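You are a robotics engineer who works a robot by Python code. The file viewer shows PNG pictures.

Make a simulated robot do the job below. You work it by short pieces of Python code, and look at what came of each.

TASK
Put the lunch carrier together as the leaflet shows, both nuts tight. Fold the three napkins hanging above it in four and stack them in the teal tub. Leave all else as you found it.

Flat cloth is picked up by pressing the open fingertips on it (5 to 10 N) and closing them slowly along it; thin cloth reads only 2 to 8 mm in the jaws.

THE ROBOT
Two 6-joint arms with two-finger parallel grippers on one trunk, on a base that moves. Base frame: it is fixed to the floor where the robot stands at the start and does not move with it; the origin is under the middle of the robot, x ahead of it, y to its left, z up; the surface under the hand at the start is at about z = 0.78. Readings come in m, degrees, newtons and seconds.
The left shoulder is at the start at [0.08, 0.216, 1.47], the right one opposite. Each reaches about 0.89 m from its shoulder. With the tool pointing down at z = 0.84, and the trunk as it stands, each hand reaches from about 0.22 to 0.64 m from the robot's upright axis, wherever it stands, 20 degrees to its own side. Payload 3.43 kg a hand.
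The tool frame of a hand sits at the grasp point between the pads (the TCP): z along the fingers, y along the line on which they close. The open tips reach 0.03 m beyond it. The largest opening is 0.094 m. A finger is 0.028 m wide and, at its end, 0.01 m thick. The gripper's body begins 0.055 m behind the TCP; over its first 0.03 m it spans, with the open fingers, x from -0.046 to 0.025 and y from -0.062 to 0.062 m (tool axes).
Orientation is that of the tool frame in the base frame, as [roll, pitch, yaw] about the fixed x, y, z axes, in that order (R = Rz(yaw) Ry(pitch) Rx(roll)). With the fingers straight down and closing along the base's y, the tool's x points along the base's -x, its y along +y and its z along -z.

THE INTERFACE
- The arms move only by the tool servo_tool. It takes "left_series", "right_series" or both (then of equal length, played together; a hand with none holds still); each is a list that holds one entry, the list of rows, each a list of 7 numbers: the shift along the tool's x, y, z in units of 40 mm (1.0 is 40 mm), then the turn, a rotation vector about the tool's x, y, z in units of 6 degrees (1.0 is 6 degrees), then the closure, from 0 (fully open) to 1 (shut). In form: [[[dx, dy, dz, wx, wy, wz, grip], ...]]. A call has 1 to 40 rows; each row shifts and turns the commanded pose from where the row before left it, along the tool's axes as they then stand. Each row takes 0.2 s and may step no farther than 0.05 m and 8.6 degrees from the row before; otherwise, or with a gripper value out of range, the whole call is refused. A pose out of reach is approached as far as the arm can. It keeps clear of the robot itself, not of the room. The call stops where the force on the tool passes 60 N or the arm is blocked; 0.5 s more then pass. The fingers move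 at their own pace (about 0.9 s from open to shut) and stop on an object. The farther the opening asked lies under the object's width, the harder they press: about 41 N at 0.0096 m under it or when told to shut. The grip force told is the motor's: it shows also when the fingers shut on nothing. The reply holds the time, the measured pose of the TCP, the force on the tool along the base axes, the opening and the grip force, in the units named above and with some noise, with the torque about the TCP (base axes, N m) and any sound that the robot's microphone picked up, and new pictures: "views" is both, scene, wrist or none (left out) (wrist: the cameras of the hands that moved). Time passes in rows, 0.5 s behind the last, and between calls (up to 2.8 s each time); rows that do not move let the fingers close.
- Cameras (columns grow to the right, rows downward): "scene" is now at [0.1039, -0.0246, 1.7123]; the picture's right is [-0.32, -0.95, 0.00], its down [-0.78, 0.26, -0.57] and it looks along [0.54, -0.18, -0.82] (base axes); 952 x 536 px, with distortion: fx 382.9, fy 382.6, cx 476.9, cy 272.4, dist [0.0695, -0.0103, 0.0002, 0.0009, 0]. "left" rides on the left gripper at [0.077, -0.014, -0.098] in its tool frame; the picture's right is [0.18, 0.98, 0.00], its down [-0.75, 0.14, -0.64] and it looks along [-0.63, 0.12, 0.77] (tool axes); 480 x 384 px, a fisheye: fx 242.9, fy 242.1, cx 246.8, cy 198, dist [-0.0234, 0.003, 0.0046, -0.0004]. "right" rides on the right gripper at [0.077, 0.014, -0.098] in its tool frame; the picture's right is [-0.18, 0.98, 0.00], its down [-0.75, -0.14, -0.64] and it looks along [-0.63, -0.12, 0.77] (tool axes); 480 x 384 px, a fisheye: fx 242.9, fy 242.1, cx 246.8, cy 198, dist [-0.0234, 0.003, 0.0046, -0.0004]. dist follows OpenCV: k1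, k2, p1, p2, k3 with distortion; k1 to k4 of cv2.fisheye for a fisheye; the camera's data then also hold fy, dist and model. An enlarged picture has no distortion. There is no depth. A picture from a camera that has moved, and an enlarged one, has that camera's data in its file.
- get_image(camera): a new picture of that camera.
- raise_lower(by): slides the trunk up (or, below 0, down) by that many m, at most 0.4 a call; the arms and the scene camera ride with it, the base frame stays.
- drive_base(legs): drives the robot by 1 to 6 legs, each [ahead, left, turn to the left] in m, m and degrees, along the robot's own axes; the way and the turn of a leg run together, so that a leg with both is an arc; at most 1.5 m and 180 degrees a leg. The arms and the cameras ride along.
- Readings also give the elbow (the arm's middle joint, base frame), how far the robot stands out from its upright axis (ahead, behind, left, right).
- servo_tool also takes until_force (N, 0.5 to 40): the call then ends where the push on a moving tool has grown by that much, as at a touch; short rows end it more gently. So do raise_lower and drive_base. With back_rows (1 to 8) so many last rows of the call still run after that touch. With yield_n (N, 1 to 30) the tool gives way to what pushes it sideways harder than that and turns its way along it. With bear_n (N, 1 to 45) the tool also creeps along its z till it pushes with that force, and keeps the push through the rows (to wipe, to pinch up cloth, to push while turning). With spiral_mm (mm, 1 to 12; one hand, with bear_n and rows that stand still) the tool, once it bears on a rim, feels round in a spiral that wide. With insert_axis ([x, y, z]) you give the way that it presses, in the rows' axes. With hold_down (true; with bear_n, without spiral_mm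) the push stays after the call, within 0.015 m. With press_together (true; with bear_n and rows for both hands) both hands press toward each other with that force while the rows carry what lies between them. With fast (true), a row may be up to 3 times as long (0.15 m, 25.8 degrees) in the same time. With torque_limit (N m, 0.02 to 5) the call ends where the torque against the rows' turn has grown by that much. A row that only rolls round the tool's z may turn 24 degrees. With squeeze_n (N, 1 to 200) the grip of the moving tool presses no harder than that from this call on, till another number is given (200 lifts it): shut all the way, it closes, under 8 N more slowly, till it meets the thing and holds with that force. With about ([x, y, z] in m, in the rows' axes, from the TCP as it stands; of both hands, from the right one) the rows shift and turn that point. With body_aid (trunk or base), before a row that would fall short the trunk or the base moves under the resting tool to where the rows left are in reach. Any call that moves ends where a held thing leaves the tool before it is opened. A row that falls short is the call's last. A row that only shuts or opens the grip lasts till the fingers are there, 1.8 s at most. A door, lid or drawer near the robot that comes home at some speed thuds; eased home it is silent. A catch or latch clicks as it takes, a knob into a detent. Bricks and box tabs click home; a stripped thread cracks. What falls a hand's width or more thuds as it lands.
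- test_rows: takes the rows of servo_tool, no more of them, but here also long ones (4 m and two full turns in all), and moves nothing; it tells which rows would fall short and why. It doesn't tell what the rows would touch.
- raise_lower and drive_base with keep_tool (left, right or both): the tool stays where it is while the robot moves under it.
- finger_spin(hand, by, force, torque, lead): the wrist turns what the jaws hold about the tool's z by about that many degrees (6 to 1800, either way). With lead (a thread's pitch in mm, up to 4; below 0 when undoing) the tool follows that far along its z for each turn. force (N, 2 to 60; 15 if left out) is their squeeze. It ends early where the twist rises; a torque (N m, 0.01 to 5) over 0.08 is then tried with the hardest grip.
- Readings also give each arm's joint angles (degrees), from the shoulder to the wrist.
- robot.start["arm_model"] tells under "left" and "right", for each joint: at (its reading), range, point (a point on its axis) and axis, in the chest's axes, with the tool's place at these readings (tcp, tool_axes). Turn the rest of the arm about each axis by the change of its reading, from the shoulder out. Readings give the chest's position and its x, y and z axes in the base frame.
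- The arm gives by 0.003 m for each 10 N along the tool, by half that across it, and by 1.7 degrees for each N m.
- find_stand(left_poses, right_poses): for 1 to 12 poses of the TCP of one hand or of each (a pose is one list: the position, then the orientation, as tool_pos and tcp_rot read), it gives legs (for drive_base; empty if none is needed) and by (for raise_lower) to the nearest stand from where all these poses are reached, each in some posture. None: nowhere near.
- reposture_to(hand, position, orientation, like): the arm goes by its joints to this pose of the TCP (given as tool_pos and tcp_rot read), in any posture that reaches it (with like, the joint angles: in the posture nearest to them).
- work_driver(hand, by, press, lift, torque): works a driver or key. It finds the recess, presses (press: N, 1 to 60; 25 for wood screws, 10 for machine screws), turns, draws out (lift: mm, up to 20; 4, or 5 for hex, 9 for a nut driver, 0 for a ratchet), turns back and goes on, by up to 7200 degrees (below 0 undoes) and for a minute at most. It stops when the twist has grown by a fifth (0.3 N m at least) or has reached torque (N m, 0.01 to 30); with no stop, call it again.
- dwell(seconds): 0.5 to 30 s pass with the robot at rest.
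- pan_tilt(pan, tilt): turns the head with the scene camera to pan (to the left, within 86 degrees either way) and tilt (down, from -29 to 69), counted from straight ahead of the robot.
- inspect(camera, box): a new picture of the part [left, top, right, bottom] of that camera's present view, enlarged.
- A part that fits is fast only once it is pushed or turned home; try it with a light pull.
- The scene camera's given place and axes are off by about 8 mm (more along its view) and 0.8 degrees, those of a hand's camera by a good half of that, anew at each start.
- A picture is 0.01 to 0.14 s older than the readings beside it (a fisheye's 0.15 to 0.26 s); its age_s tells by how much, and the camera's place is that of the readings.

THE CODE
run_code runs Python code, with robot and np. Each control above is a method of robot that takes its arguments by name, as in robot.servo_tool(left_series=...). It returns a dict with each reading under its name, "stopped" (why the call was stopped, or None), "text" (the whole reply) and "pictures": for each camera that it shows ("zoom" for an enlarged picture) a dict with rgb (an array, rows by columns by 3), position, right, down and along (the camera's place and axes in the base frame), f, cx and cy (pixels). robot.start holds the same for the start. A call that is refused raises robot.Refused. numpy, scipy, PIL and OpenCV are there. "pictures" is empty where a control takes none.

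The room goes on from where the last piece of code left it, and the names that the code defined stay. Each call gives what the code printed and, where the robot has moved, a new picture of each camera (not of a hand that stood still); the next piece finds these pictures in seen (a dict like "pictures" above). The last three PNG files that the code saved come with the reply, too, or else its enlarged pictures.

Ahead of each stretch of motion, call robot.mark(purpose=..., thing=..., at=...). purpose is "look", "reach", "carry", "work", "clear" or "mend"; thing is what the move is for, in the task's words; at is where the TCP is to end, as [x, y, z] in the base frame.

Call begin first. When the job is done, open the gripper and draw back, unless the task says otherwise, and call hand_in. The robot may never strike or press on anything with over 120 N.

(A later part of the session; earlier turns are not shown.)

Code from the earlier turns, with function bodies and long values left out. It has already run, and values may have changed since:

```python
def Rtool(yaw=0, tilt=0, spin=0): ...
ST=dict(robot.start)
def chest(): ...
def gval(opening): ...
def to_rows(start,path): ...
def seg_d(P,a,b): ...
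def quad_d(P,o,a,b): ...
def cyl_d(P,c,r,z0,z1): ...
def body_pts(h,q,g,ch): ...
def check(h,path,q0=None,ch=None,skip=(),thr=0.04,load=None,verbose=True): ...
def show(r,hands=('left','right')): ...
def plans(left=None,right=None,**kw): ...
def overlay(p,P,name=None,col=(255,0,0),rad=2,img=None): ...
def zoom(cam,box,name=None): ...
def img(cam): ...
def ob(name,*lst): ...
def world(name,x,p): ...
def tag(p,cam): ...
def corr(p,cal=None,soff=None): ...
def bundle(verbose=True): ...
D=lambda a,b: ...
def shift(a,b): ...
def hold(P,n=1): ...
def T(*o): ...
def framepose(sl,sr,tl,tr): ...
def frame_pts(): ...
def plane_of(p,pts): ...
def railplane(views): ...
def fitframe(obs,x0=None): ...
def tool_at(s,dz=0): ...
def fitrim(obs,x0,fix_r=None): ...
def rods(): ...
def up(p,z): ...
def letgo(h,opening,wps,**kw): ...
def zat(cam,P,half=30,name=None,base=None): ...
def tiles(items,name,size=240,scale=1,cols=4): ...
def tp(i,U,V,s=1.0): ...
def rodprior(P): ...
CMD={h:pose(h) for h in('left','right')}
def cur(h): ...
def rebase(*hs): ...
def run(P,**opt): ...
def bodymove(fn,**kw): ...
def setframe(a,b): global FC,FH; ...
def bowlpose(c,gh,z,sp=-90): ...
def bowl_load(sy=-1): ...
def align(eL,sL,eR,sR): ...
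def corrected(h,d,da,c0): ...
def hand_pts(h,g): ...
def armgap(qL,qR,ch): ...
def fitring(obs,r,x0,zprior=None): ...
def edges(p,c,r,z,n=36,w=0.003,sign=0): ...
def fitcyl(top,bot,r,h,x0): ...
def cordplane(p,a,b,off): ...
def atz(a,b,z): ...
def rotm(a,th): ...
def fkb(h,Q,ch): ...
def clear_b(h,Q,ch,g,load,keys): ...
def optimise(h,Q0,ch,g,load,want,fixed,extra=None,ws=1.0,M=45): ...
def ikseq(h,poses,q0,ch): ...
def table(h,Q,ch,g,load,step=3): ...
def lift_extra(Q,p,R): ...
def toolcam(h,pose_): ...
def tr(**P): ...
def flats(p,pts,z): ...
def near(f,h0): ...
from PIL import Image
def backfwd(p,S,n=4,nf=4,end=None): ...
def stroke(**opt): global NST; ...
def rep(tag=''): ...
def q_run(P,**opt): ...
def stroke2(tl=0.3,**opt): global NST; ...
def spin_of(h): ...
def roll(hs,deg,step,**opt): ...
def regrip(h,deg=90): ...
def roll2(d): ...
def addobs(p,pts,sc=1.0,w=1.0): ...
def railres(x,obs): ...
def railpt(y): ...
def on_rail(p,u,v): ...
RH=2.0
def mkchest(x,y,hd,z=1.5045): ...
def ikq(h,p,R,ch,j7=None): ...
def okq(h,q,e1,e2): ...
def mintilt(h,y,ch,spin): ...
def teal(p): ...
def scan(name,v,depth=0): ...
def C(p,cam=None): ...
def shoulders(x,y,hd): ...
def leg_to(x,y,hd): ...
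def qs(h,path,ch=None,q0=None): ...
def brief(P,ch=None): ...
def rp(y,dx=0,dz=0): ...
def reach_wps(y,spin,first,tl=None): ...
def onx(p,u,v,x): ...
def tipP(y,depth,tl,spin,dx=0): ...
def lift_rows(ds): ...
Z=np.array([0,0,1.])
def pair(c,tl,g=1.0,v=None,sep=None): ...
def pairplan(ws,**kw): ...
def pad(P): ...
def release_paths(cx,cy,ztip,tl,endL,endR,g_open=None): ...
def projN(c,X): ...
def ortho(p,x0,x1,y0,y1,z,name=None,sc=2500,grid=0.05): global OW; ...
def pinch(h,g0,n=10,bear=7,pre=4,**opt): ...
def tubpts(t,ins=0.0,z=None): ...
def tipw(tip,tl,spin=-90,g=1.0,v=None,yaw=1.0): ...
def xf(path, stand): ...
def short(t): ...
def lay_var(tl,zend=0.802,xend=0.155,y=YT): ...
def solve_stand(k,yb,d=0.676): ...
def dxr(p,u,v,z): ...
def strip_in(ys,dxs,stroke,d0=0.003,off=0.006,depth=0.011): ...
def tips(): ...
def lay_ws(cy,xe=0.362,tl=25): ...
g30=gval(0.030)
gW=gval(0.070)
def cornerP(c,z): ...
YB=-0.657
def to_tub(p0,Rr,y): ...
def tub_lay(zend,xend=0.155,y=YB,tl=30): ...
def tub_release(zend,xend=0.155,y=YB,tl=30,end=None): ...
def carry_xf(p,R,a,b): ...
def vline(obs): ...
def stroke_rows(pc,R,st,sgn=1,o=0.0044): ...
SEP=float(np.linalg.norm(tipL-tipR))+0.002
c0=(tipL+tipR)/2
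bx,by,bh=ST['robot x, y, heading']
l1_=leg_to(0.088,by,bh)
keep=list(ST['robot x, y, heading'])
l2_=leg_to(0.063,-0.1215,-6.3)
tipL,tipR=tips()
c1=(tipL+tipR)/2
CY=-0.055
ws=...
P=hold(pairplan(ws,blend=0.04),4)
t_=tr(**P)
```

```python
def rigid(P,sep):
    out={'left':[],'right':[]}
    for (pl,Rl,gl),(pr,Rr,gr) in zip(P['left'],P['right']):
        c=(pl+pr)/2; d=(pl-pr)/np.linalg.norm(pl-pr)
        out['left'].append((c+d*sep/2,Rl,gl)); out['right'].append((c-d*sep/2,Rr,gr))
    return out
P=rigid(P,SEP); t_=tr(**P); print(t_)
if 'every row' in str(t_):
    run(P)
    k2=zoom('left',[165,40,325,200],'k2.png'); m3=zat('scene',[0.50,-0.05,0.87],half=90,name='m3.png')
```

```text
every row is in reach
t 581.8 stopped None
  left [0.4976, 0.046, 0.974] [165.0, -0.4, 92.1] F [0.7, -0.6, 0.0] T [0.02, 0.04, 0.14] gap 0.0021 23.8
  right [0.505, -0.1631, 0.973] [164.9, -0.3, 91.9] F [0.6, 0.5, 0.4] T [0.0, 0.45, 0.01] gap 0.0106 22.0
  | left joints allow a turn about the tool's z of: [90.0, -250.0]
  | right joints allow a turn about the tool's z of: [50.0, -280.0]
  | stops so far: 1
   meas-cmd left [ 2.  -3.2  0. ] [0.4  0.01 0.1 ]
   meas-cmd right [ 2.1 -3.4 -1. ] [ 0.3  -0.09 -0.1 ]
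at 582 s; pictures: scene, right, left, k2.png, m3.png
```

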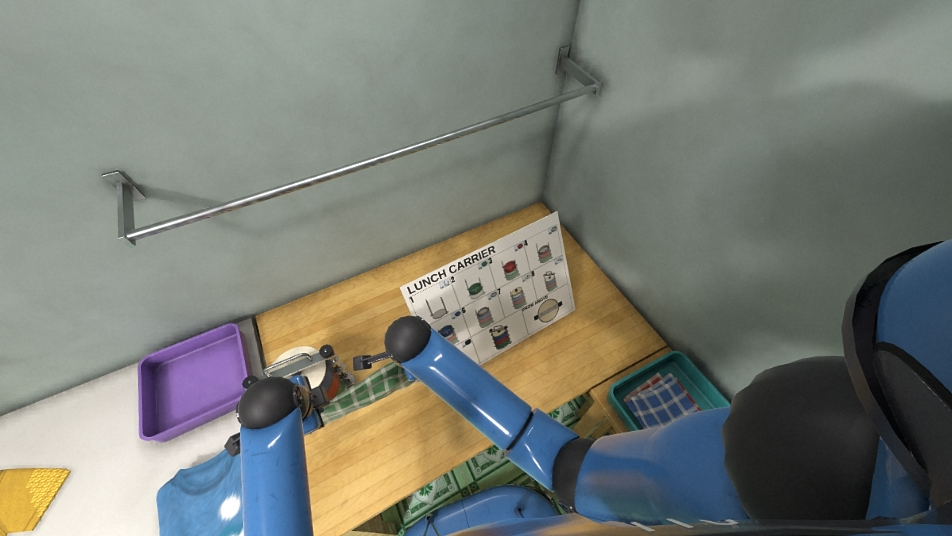

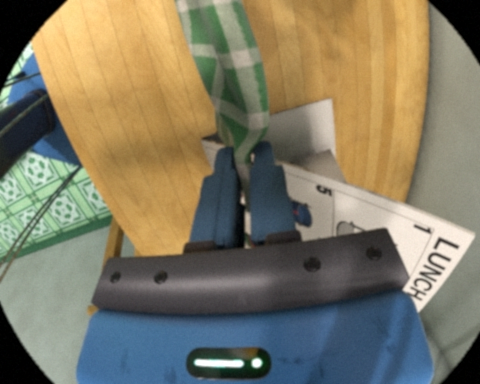

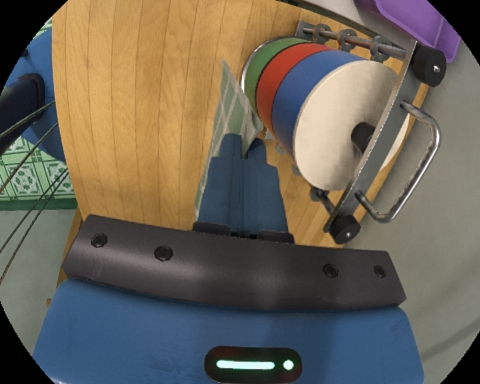

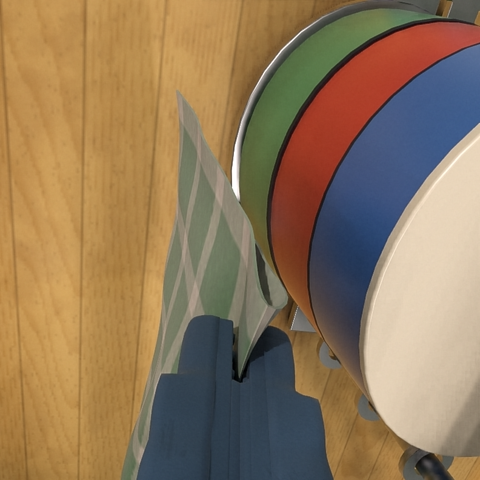

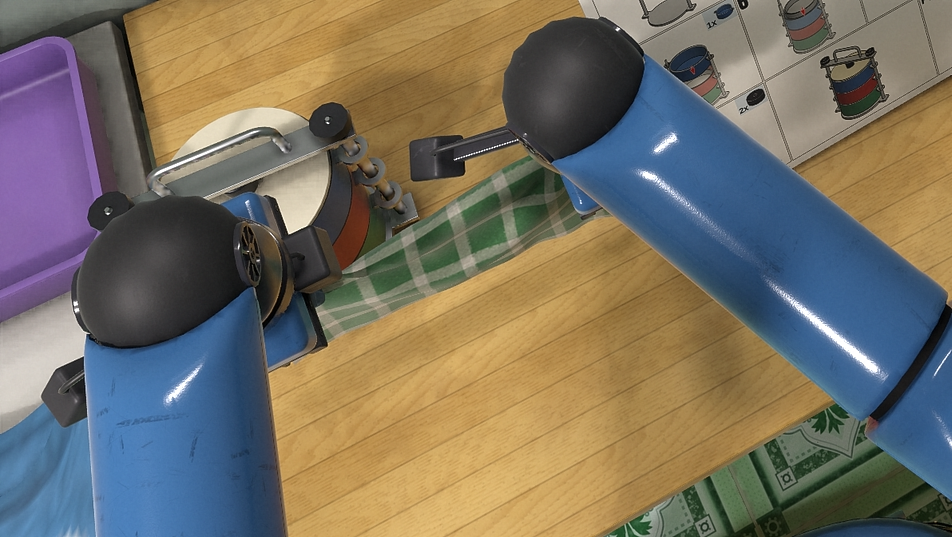

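```python
rebase('left','right')
P=hold(pairplan(lay_ws(CY),blend=0.015),2)
brief(P); t_=tr(**P); print(t_)
if 'every row' in str(t_):
    run(P)
    m3=zat('scene',[0.42,-0.05,0.78],half=90,name='m3.png')
```

```text
left 19 j1 -16.0 -1.0 elbow 97.0 112.0 j6min -86.1 @ 0 j7 -80.0 -56.0 err 0.0 0.0 jump 3.5
right 19 j1 -57.0 -35.0 elbow 85.0 96.0 j6min -86.4 @ 0 j7 116.0 149.0 err 0.0 0.0 jump 3.6
every row is in reach
t 585.7 stopped None
  left [0.3441, 0.0489, 0.8204] [155.3, 0.3, 92.0] F [0.3, 0.5, 0.4] T [-0.06, 0.19, 0.08] gap 0.0021 24.5
  right [0.3522, -0.1594, 0.8205] [155.3, 0.0, 92.0] F [1.3, -0.5, 0.5] T [0.18, 0.41, -0.06] gap 0.0106 21.8
  | left joints allow a turn about the tool's z of: [110.0, -230.0]
  | right joints allow a turn about the tool's z of: [20.0, -320.0]
  | stops so far: 1
   meas-cmd left [-1.6 -0.1  0.2] [-0.31  0.29 -0.  ]
   meas-cmd right [-0.8  0.5  0.3] [-0.01  0.3  -0.  ]
at 586 s; pictures: scene, right, left, m3.png
```

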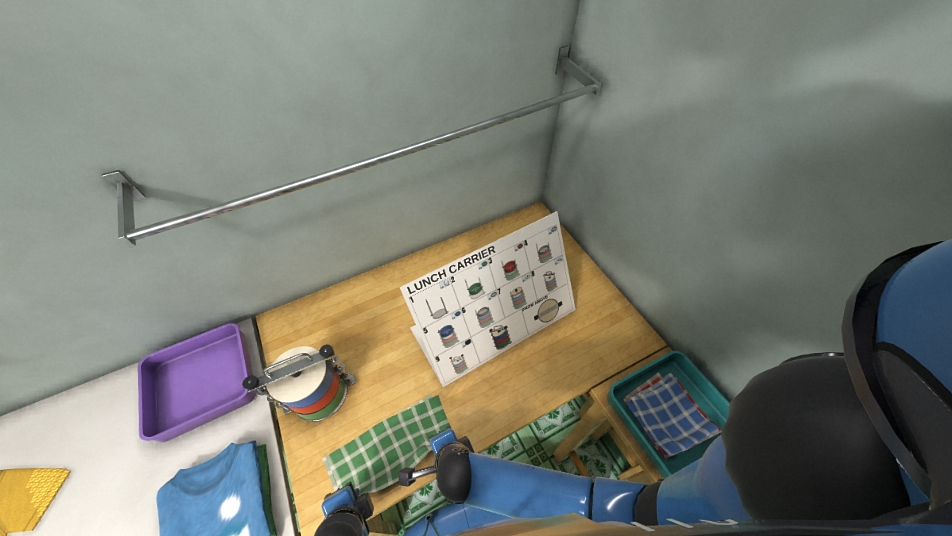

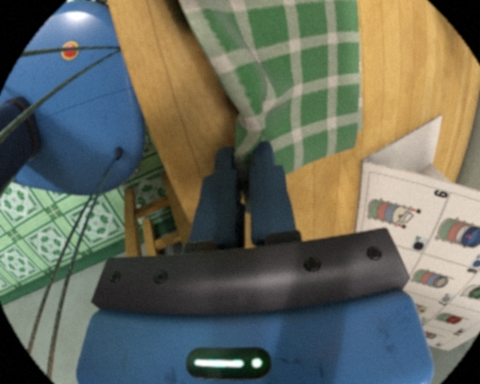

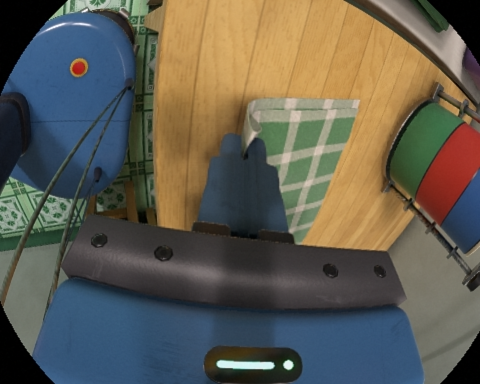

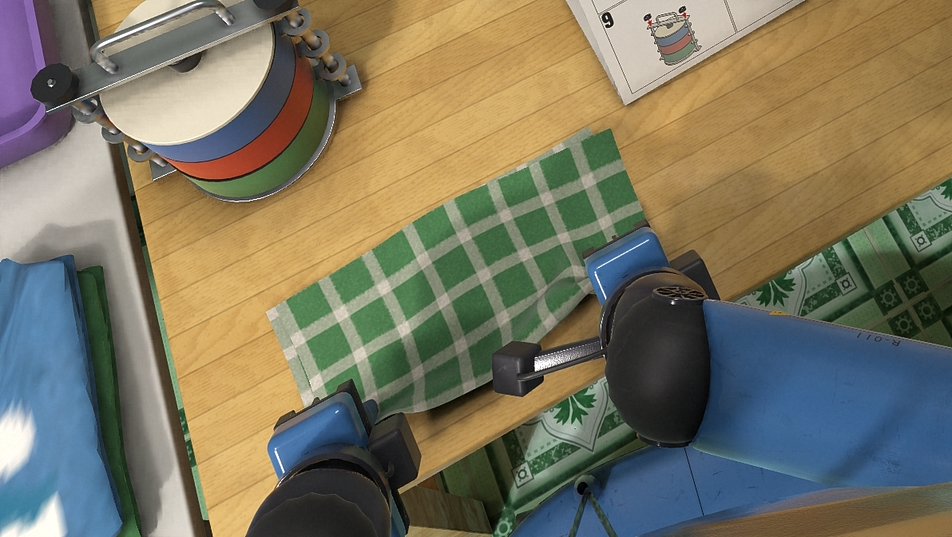

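```python
P=hold(release_paths(0.362,CY,0.793,25,[(np.array([0.435,0.135,0.96]),Rtool(RH,4,-90),gval(0.06))],[(np.array([0.395,CY-0.03,0.905]),Rtool(RH,0,-35),gW),(np.array([0.405,CY,0.875]),Rtool(RH,0,0),gW)],g_open=g30),2)
brief(P); t_=tr(**P); print(t_)
if 'every row' in str(t_):
    robot.mark(purpose="clear",thing="green napkin",at=[0.405,CY,0.875])
    run(P)
    k1=img('right'); _=ortho(k1,0.30,0.52,-0.23,0.13,0.784,'o1.png')
    k2=zat('left',[0.41,0.07,0.783],half=65,name='k2.png')
```

```text
left 22 j1 -16.0 17.0 elbow 97.0 115.0 j6min -96.2 @ 11 j7 -99.0 -56.0 err 0.0 0.0 jump 8.4
right 22 j1 -57.0 -49.0 elbow 74.0 98.0 j6min -89.2 @ 13 j7 43.0 148.0 err 0.0 0.0 jump 7.2
every row is in reach
t 590.6 stopped None
  left [0.4338, 0.1353, 0.9597] [175.9, 0.3, 91.9] F [-0.5, 0.2, 1.1] T [0.02, -0.12, 0.11] gap 0.0601 0.0
  right [0.4043, -0.0546, 0.8757] [-179.8, -0.1, -177.7] F [-1.0, -1.5, 0.0] T [0.25, -0.08, 0.1] gap 0.0683 0.0
  | left joints allow a turn about the tool's z of: [70.0, -270.0]
  | right joints allow a turn about the tool's z of: [130.0, -210.0]
  | stops so far: 1
   meas-cmd left [-1.2  0.3 -0.3] [-0.3  -0.11 -0.1 ]
   meas-cmd right [-0.7  0.4  0.7] [-0.2   0.09  0.3 ]
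at 591 s; pictures: scene, right, left, o1.png, k2.png
```

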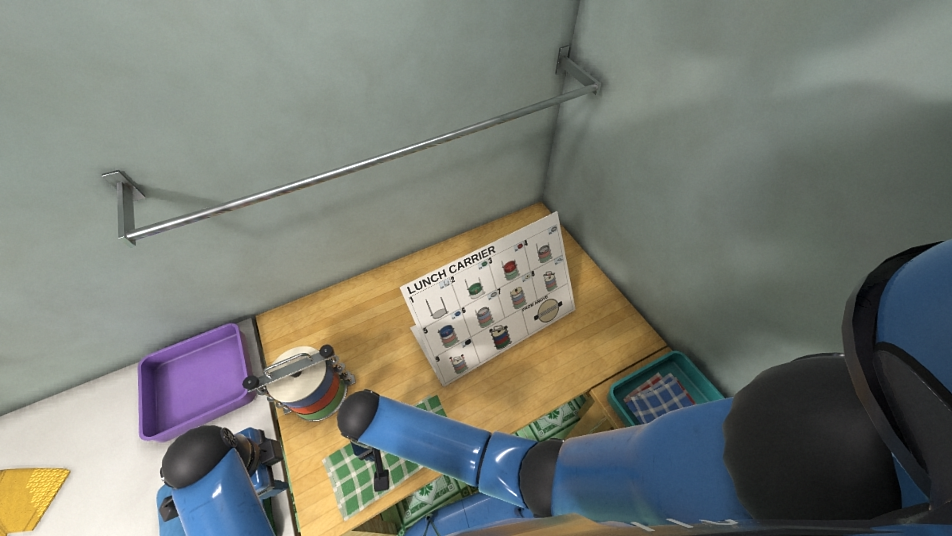

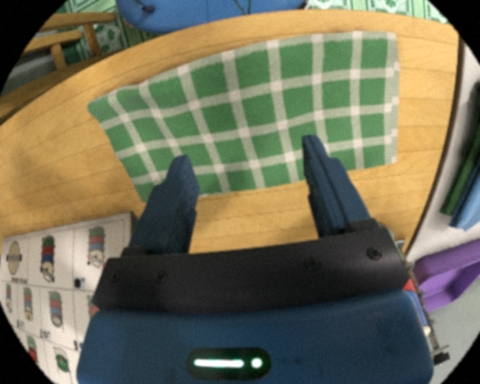

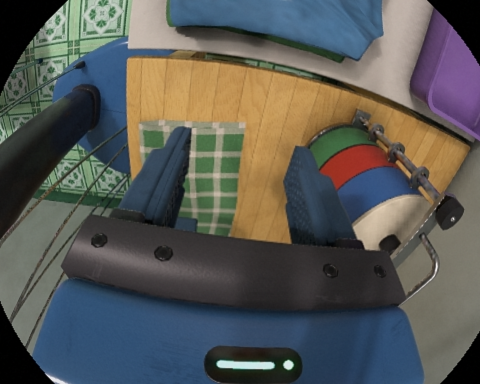

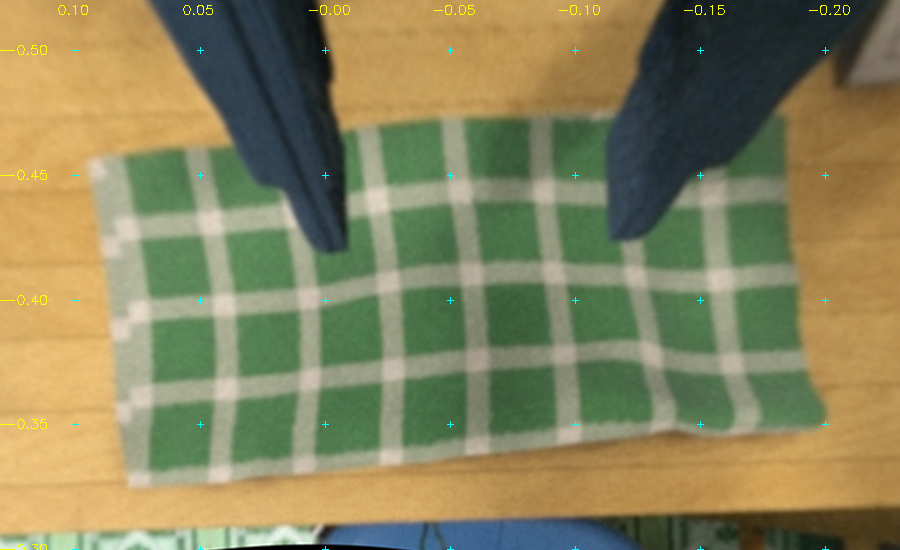

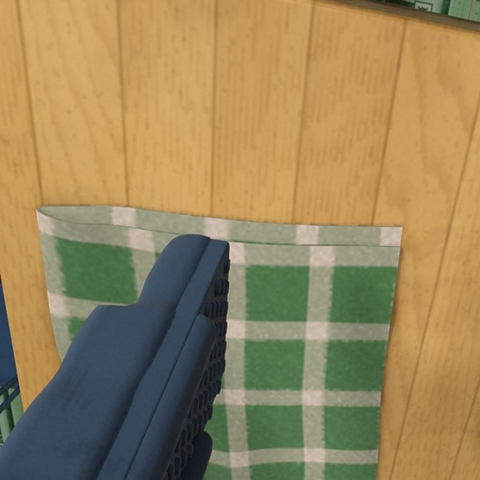

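```python
rebase('left','right')
robot.mark(purpose="reach",thing="green napkin",at=[0.4055,-0.0535,0.812])
Rp=Rtool(5,0,0); pp_=np.array([0.4055,-0.0535])
run(plans(right=[(np.r_[pp_,0.84],Rp,gW,0.022),(np.r_[pp_,0.8165],Rp,gW,0.012)],blend=0.01))
robot.mark(purpose="work",thing="green napkin",at=[0.4055,-0.0535,0.811])
r=pinch('right',gW,n=11,squeeze_n=41,bear=7,pre=3)
k1=img('right'); _=ortho(k1,0.30,0.52,-0.23,0.13,0.783,'o1.png')
k2=zat('left',[0.42,0.0,0.79],half=70,name='k2.png')
```

```text
t 592.0 stopped None
  right [0.406, -0.054, 0.8159] [180.0, 0.0, -175.4] F [-0.2, -0.9, 0.3] T [0.22, 0.1, 0.04] gap 0.0683 0.0
  | right joints allow a turn about the tool's z of: [130.0, -210.0]
  | stops so far: 1
   meas-cmd right [ 0.5 -0.5 -0.6] [ 0.   0.  -0.4]
t 596.9 stopped None
  left [0.4333, 0.1352, 0.9599] [175.9, 0.3, 91.9] F [0.0, -0.7, 0.5] T [0.24, -0.03, 0.16] gap 0.0601 0.0
  right [0.4065, -0.0532, 0.8115] [179.7, 0.4, -175.3] F [-0.2, 0.8, 6.8] T [0.0, 0.03, 0.03] gap 0.0027 13.7
  | right joints allow a turn about the tool's z of: [130.0, -210.0]
  | stops so far: 1
at 597 s; pictures: scene, right, o1.png, k2.png
```

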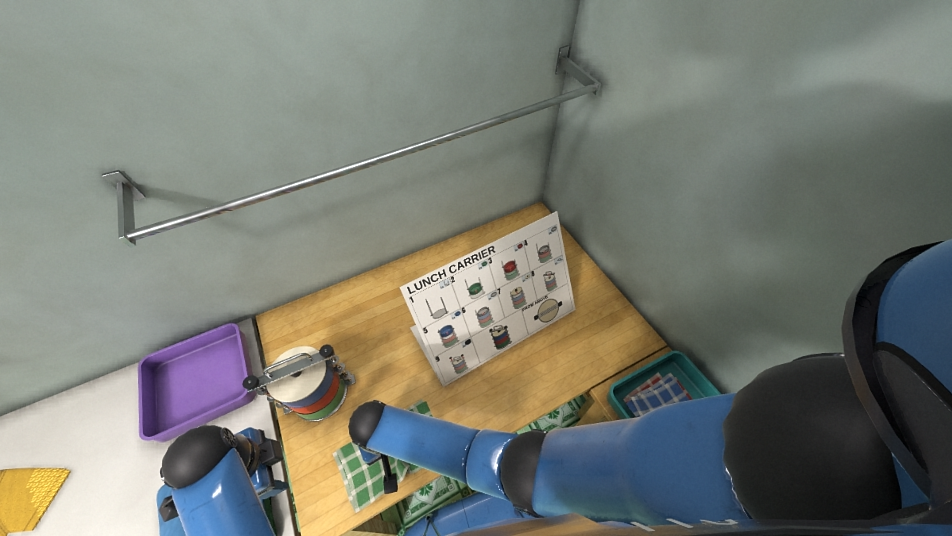

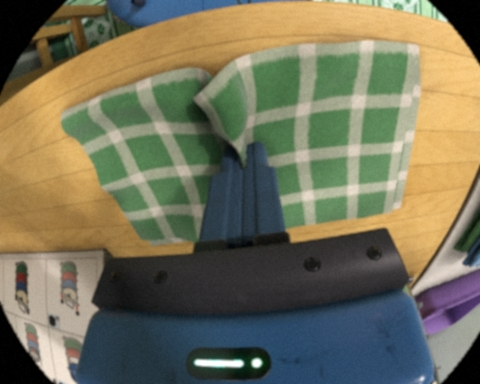

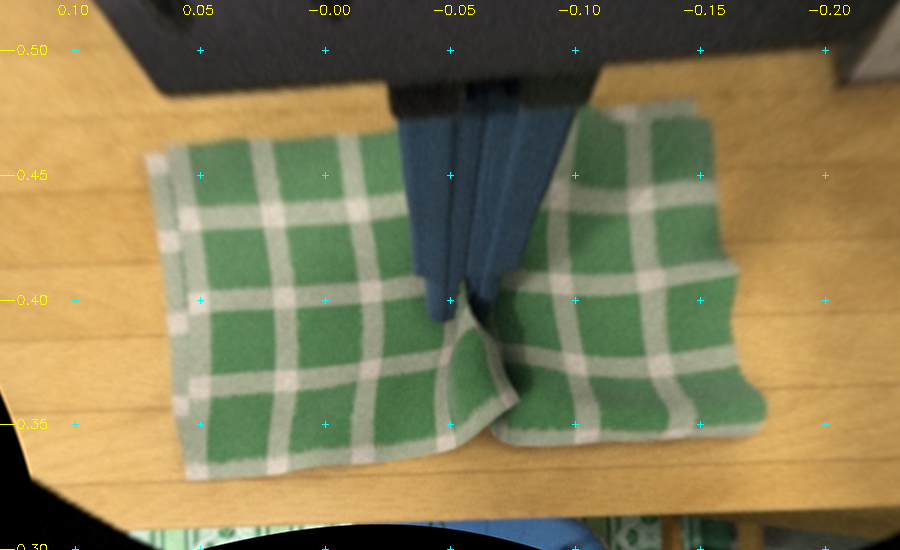

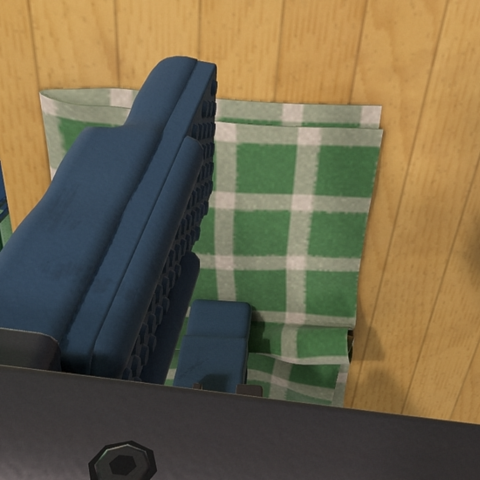

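```python
robot.mark(purpose="work",thing="green napkin",at=[0.406,-0.053,0.99])
p0,Rr=CMD['right']; p0=p0.copy()
run(plans(right=[(p0+Z*0.05,Rr,1.0,0.012)]))
k1=img('right'); _=ortho(k1,0.30,0.52,-0.23,0.13,0.783,'o1.png')
```

```text
t 598.6 stopped None
  right [0.4058, -0.054, 0.8587] [179.8, 0.2, -175.3] F [0.5, -1.1, 0.3] T [0.24, 0.13, -0.1] gap 0.0027 13.7
  | right joints allow a turn about the tool's z of: [130.0, -210.0]
  | stops so far: 1
   meas-cmd right [-0.7 -0.8 -2.8] [-0.12  0.19 -0.  ]
at 599 s; pictures: scene, right, o1.png
```

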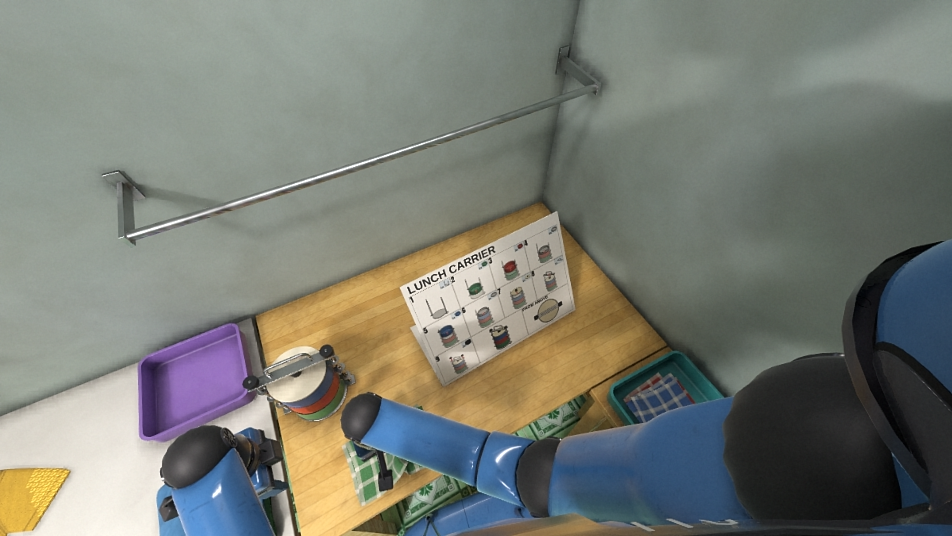

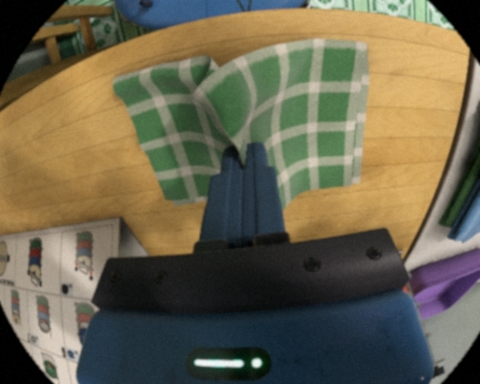

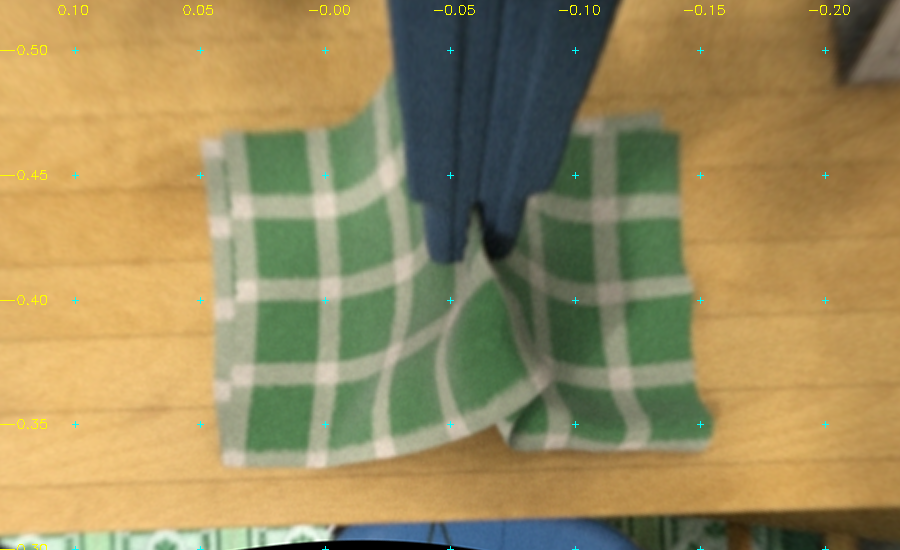

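```python
rebase('right'); p0,Rr=CMD['right']; p0=p0.copy()
P=hold(plans(right=to_tub(p0,Rr,YB),blend=0.04),3)
brief(P); t_=tr(**P); print(t_)
if 'every row' in str(t_):
    robot.mark(purpose="carry",thing="green napkin",at=[0.14,YB,0.852])
    run(P)
    m3=zat('scene',[0.30,-0.654,0.85],half=60,name='m3.png')
    k1=img('right'); Image.fromarray(k1['rgb']).resize((960,768),Image.BICUBIC).save('k1.png')
```

```text
right 30 j1 -51.0 48.0 elbow 71.0 117.0 j6min -105.8 @ 10 j7 36.0 43.0 err 0.0 0.0 jump 7.5
every row is in reach
t 604.7 stopped None
  right [0.3745, -0.6548, 0.9703] [170.3, 0.0, 91.1] F [1.0, 0.1, -0.3] T [0.09, 0.16, 0.07] gap 0.0027 13.8
  | right joints allow a turn about the tool's z of: [130.0, -200.0]
  | stops so far: 1
   meas-cmd right [1.7 0.3 0.8] [-0.01  0.3   0.1 ]
at 605 s; pictures: scene, right, m3.png, k1.png
```

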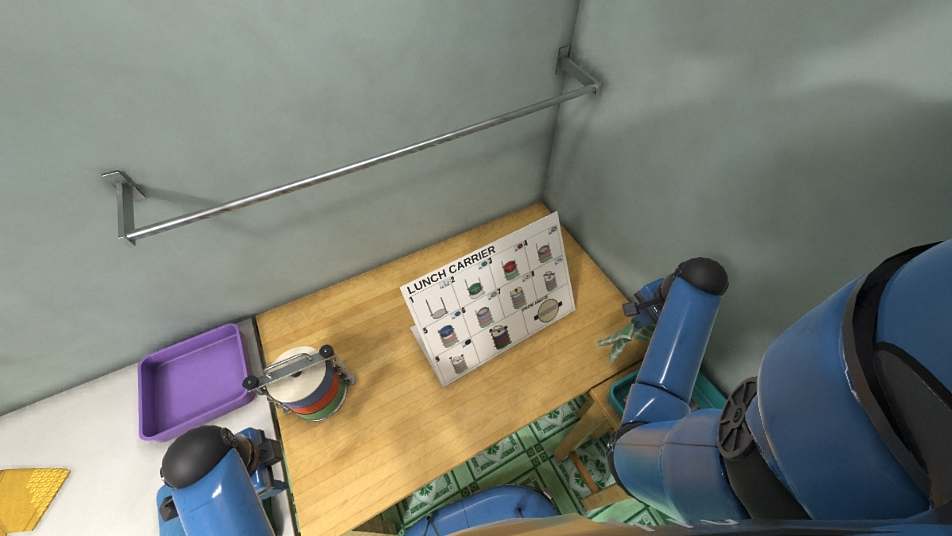

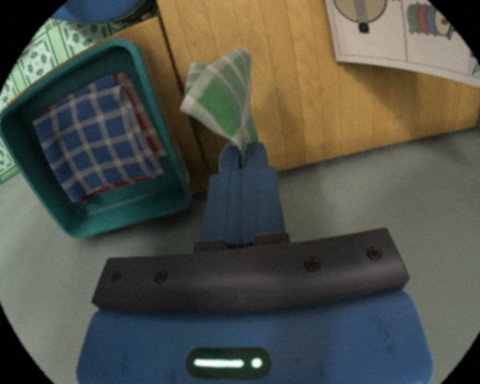

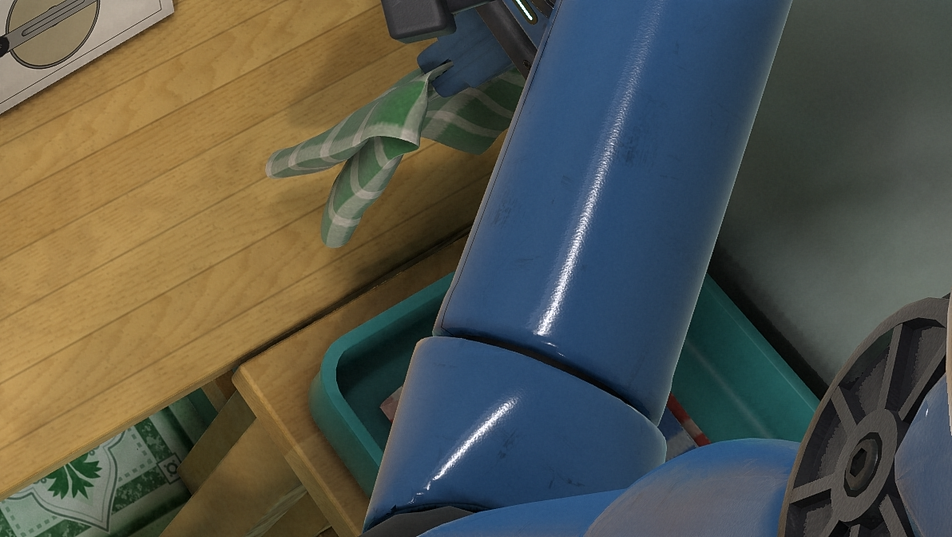

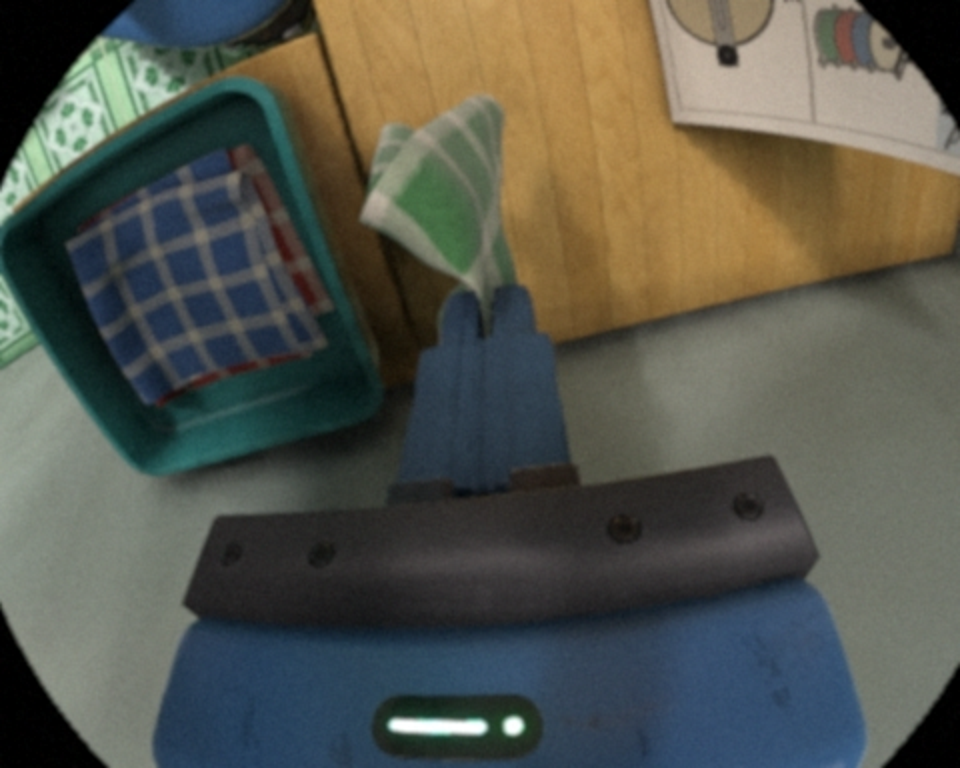

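```python
rebase('right')
P=hold(plans(right=tub_lay(0.826,tl=30),blend=0.015),2)
print(tr(right=P['right']+tub_release(0.826,tl=30)))
brief(P)
p=img('scene')
zat('scene',[0.28,-0.654,0.85],half=110,name='z1.png')
```

```text
every row is in reach
right 23 j1 48.0 98.0 elbow 78.0 96.0 j6min -94.4 @ 0 j7 -20.0 35.0 err 0.0 0.0 jump 3.7
at 606 s; pictures: scene, z1.png
```

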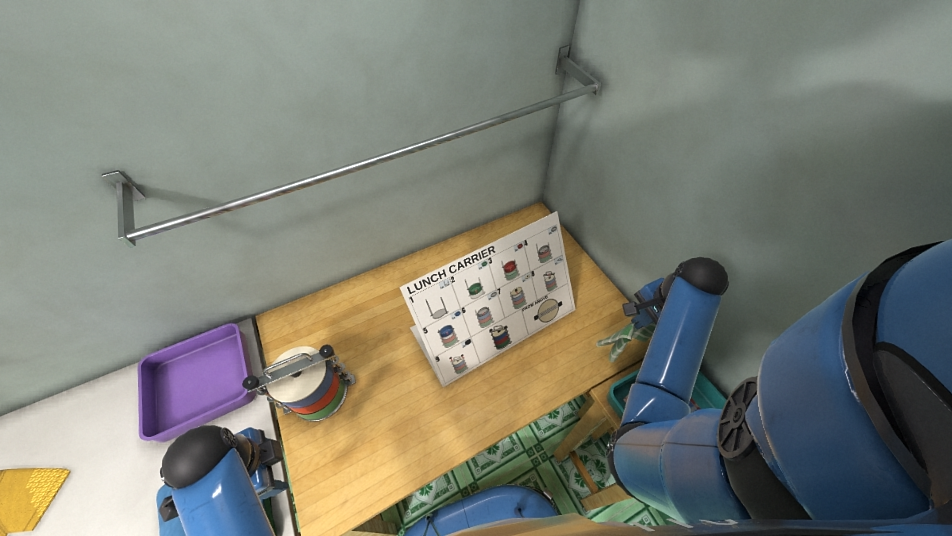

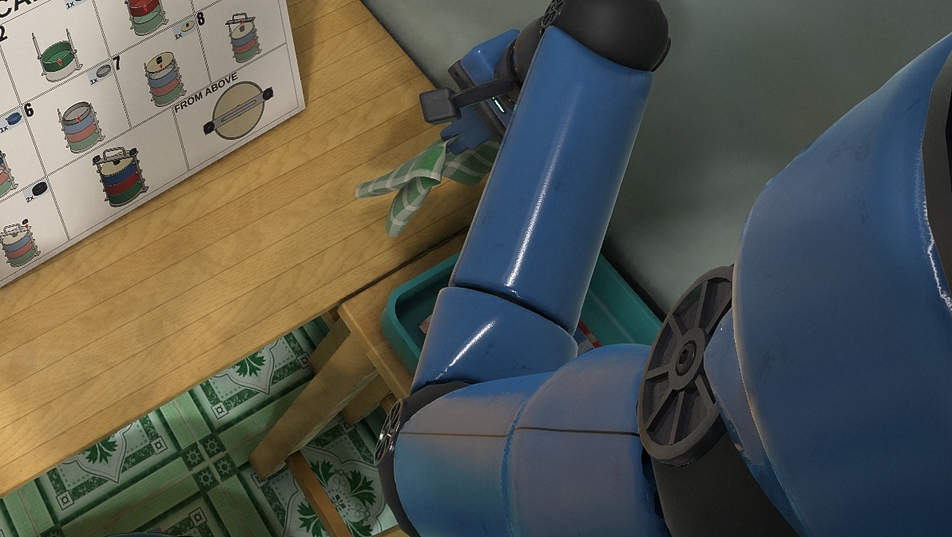

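```python
robot.mark(purpose="carry",thing="green napkin",at=[0.17,-0.657,0.852])
r=run(P)
show(r) if r is not None else None
```

```text
t 610.3 stopped None
  right [0.14, -0.6586, 0.8523] [150.2, 0.0, 91.1] F [1.0, -1.5, 1.7] T [0.31, 0.3, 0.13] gap 0.0027 14.3
  | right joints allow a turn about the tool's z of: [190.0, -150.0]
  | stops so far: 1
   meas-cmd right [-0.  -1.3  0.3] [-0.   0.2  0.1]
t 610.3 stopped None
  left [0.4337, 0.1351, 0.9598] [175.9, 0.3, 91.9] F [0.5, -0.5, 0.6] T [0.14, 0.03, 0.13] gap 0.0601 0.0
  right [0.14, -0.6586, 0.8523] [150.2, 0.0, 91.1] F [1.0, -1.5, 1.7] T [0.31, 0.3, 0.13] gap 0.0027 14.3
  | right joints allow a turn about the tool's z of: [190.0, -150.0]
  | stops so far: 1
at 610 s; pictures: scene, right
```

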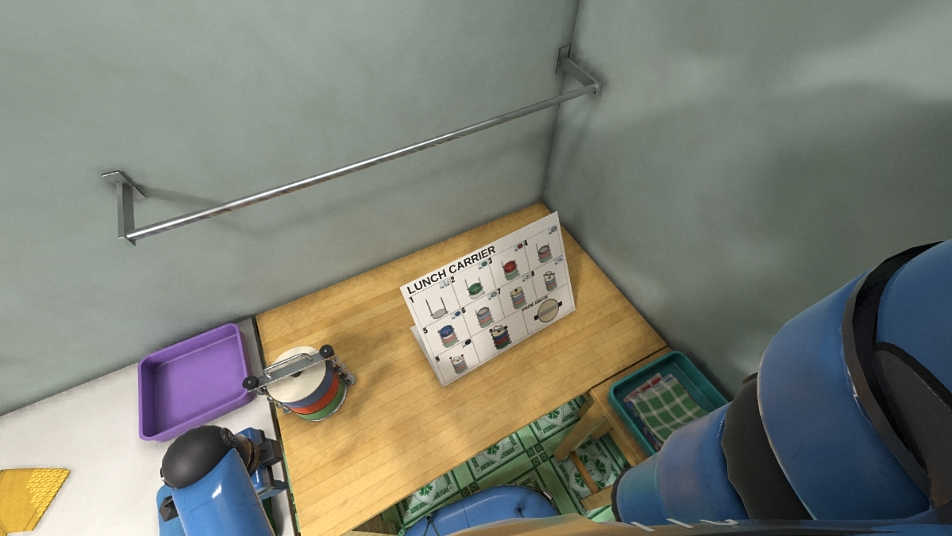

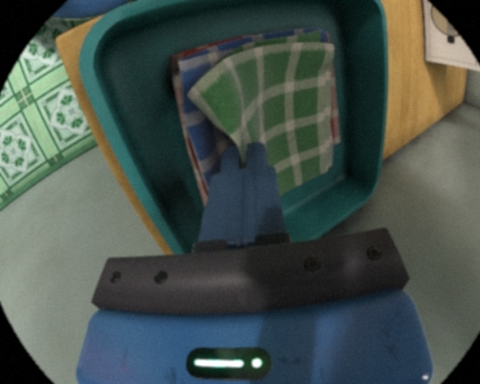

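```python
p=img('right')
ortho(p,0.07,0.33,-0.79,-0.53,0.812,'o1.png')
zat('scene',[0.22,-0.654,0.80],half=60,name='z1.png')
zoom('right',[140,10,380,230],'z2.png')
```

```text
at 610 s; pictures: o1.png, z1.png, z2.png
```

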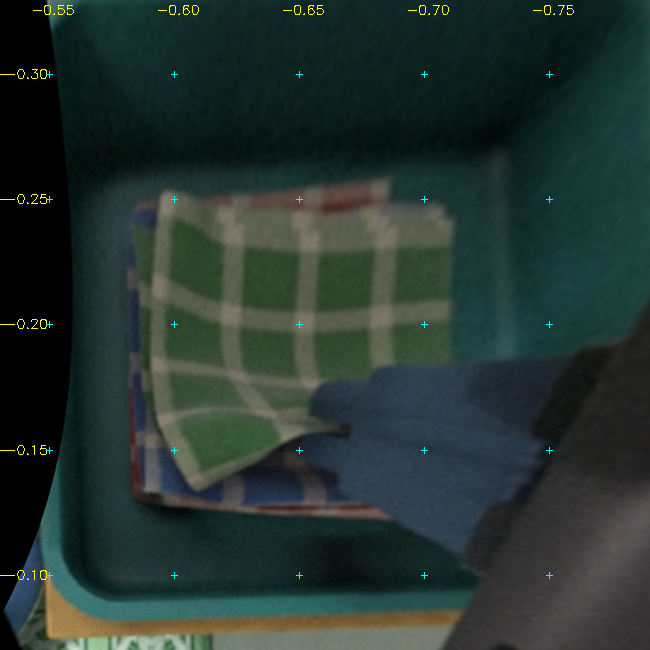

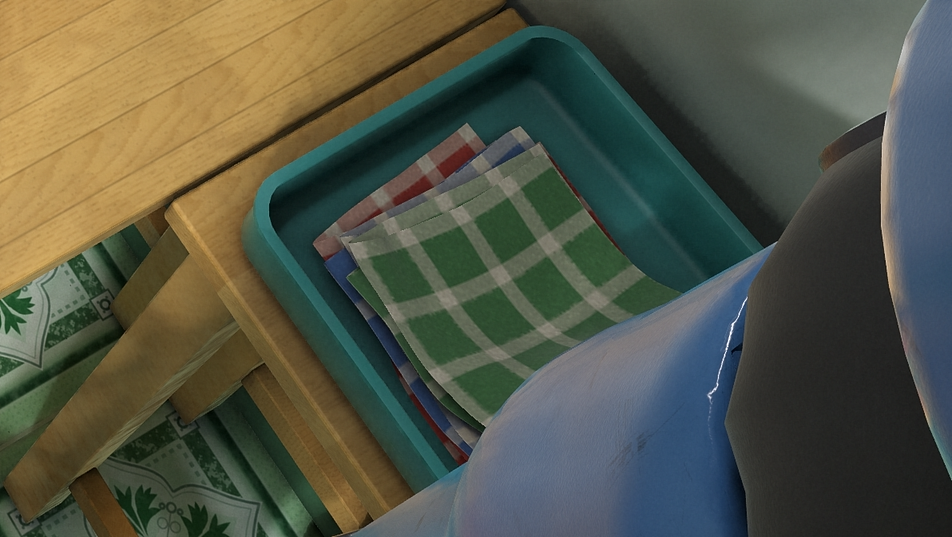

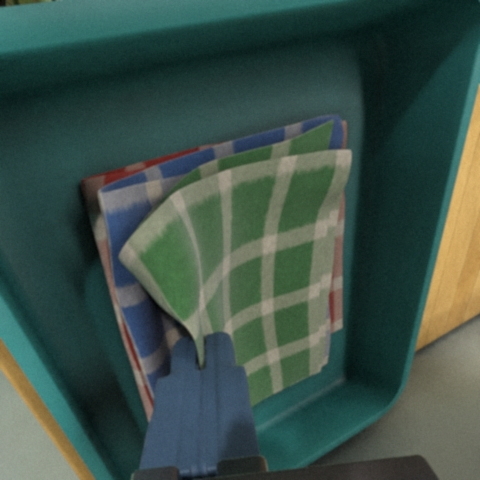

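```python
robot.mark(purpose="clear",thing="green napkin",at=[0.197,-0.647,0.97])
r=run(hold({'right':tub_release(0.826,tl=30)},2))
p=img('right')
ortho(p,0.07,0.33,-0.79,-0.53,0.815,'o1.png')
zat('scene',[0.22,-0.654,0.80],half=60,name='z1.png')
```

```text
t 613.1 stopped None
  right [0.1982, -0.6474, 0.9703] [176.2, 0.0, 90.9] F [0.1, -0.9, -0.7] T [0.19, 0.06, -0.07] gap 0.0437 0.0
  | right joints allow a turn about the tool's z of: [160.0, -180.0]
  | stops so far: 1
   meas-cmd right [ 0.3 -0.4  0.4] [-0.   0.2 -0.1]
at 613 s; pictures: scene, right, o1.png, z1.png
```

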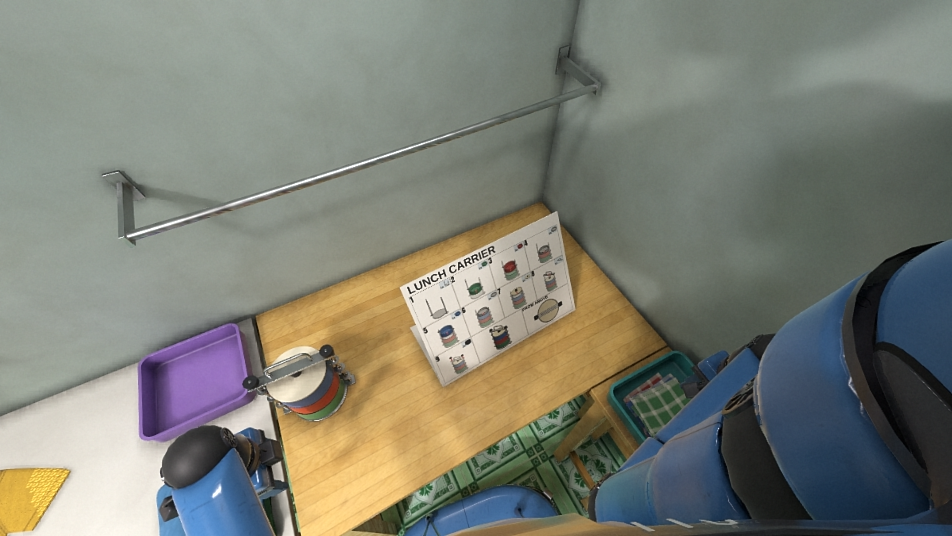

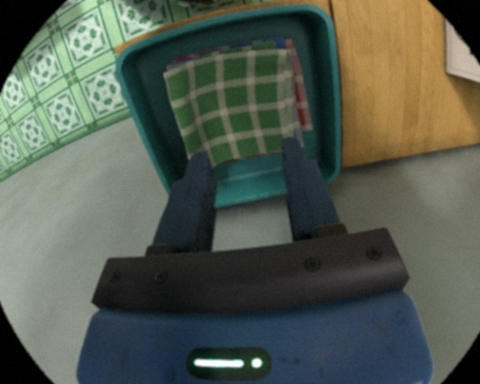

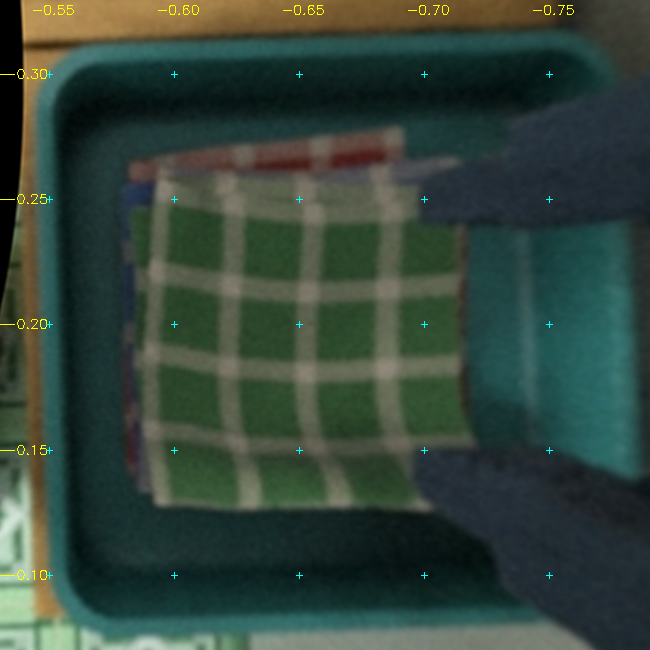

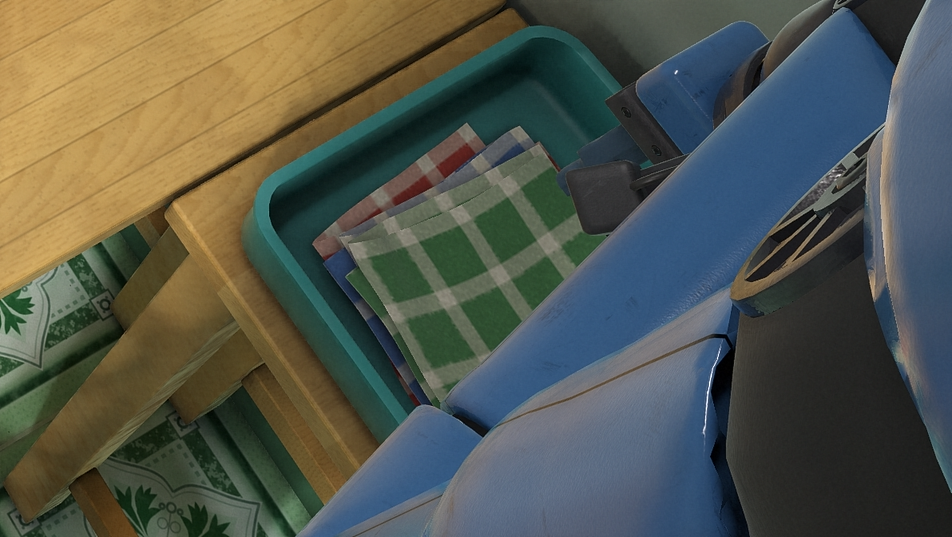

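```python
zoom('right',[140,10,340,200],'z2.png')
zoom('scene',[600,350,720,450],'z3.png')
```

```text
at 613 s; pictures: z2.png, z3.png
```

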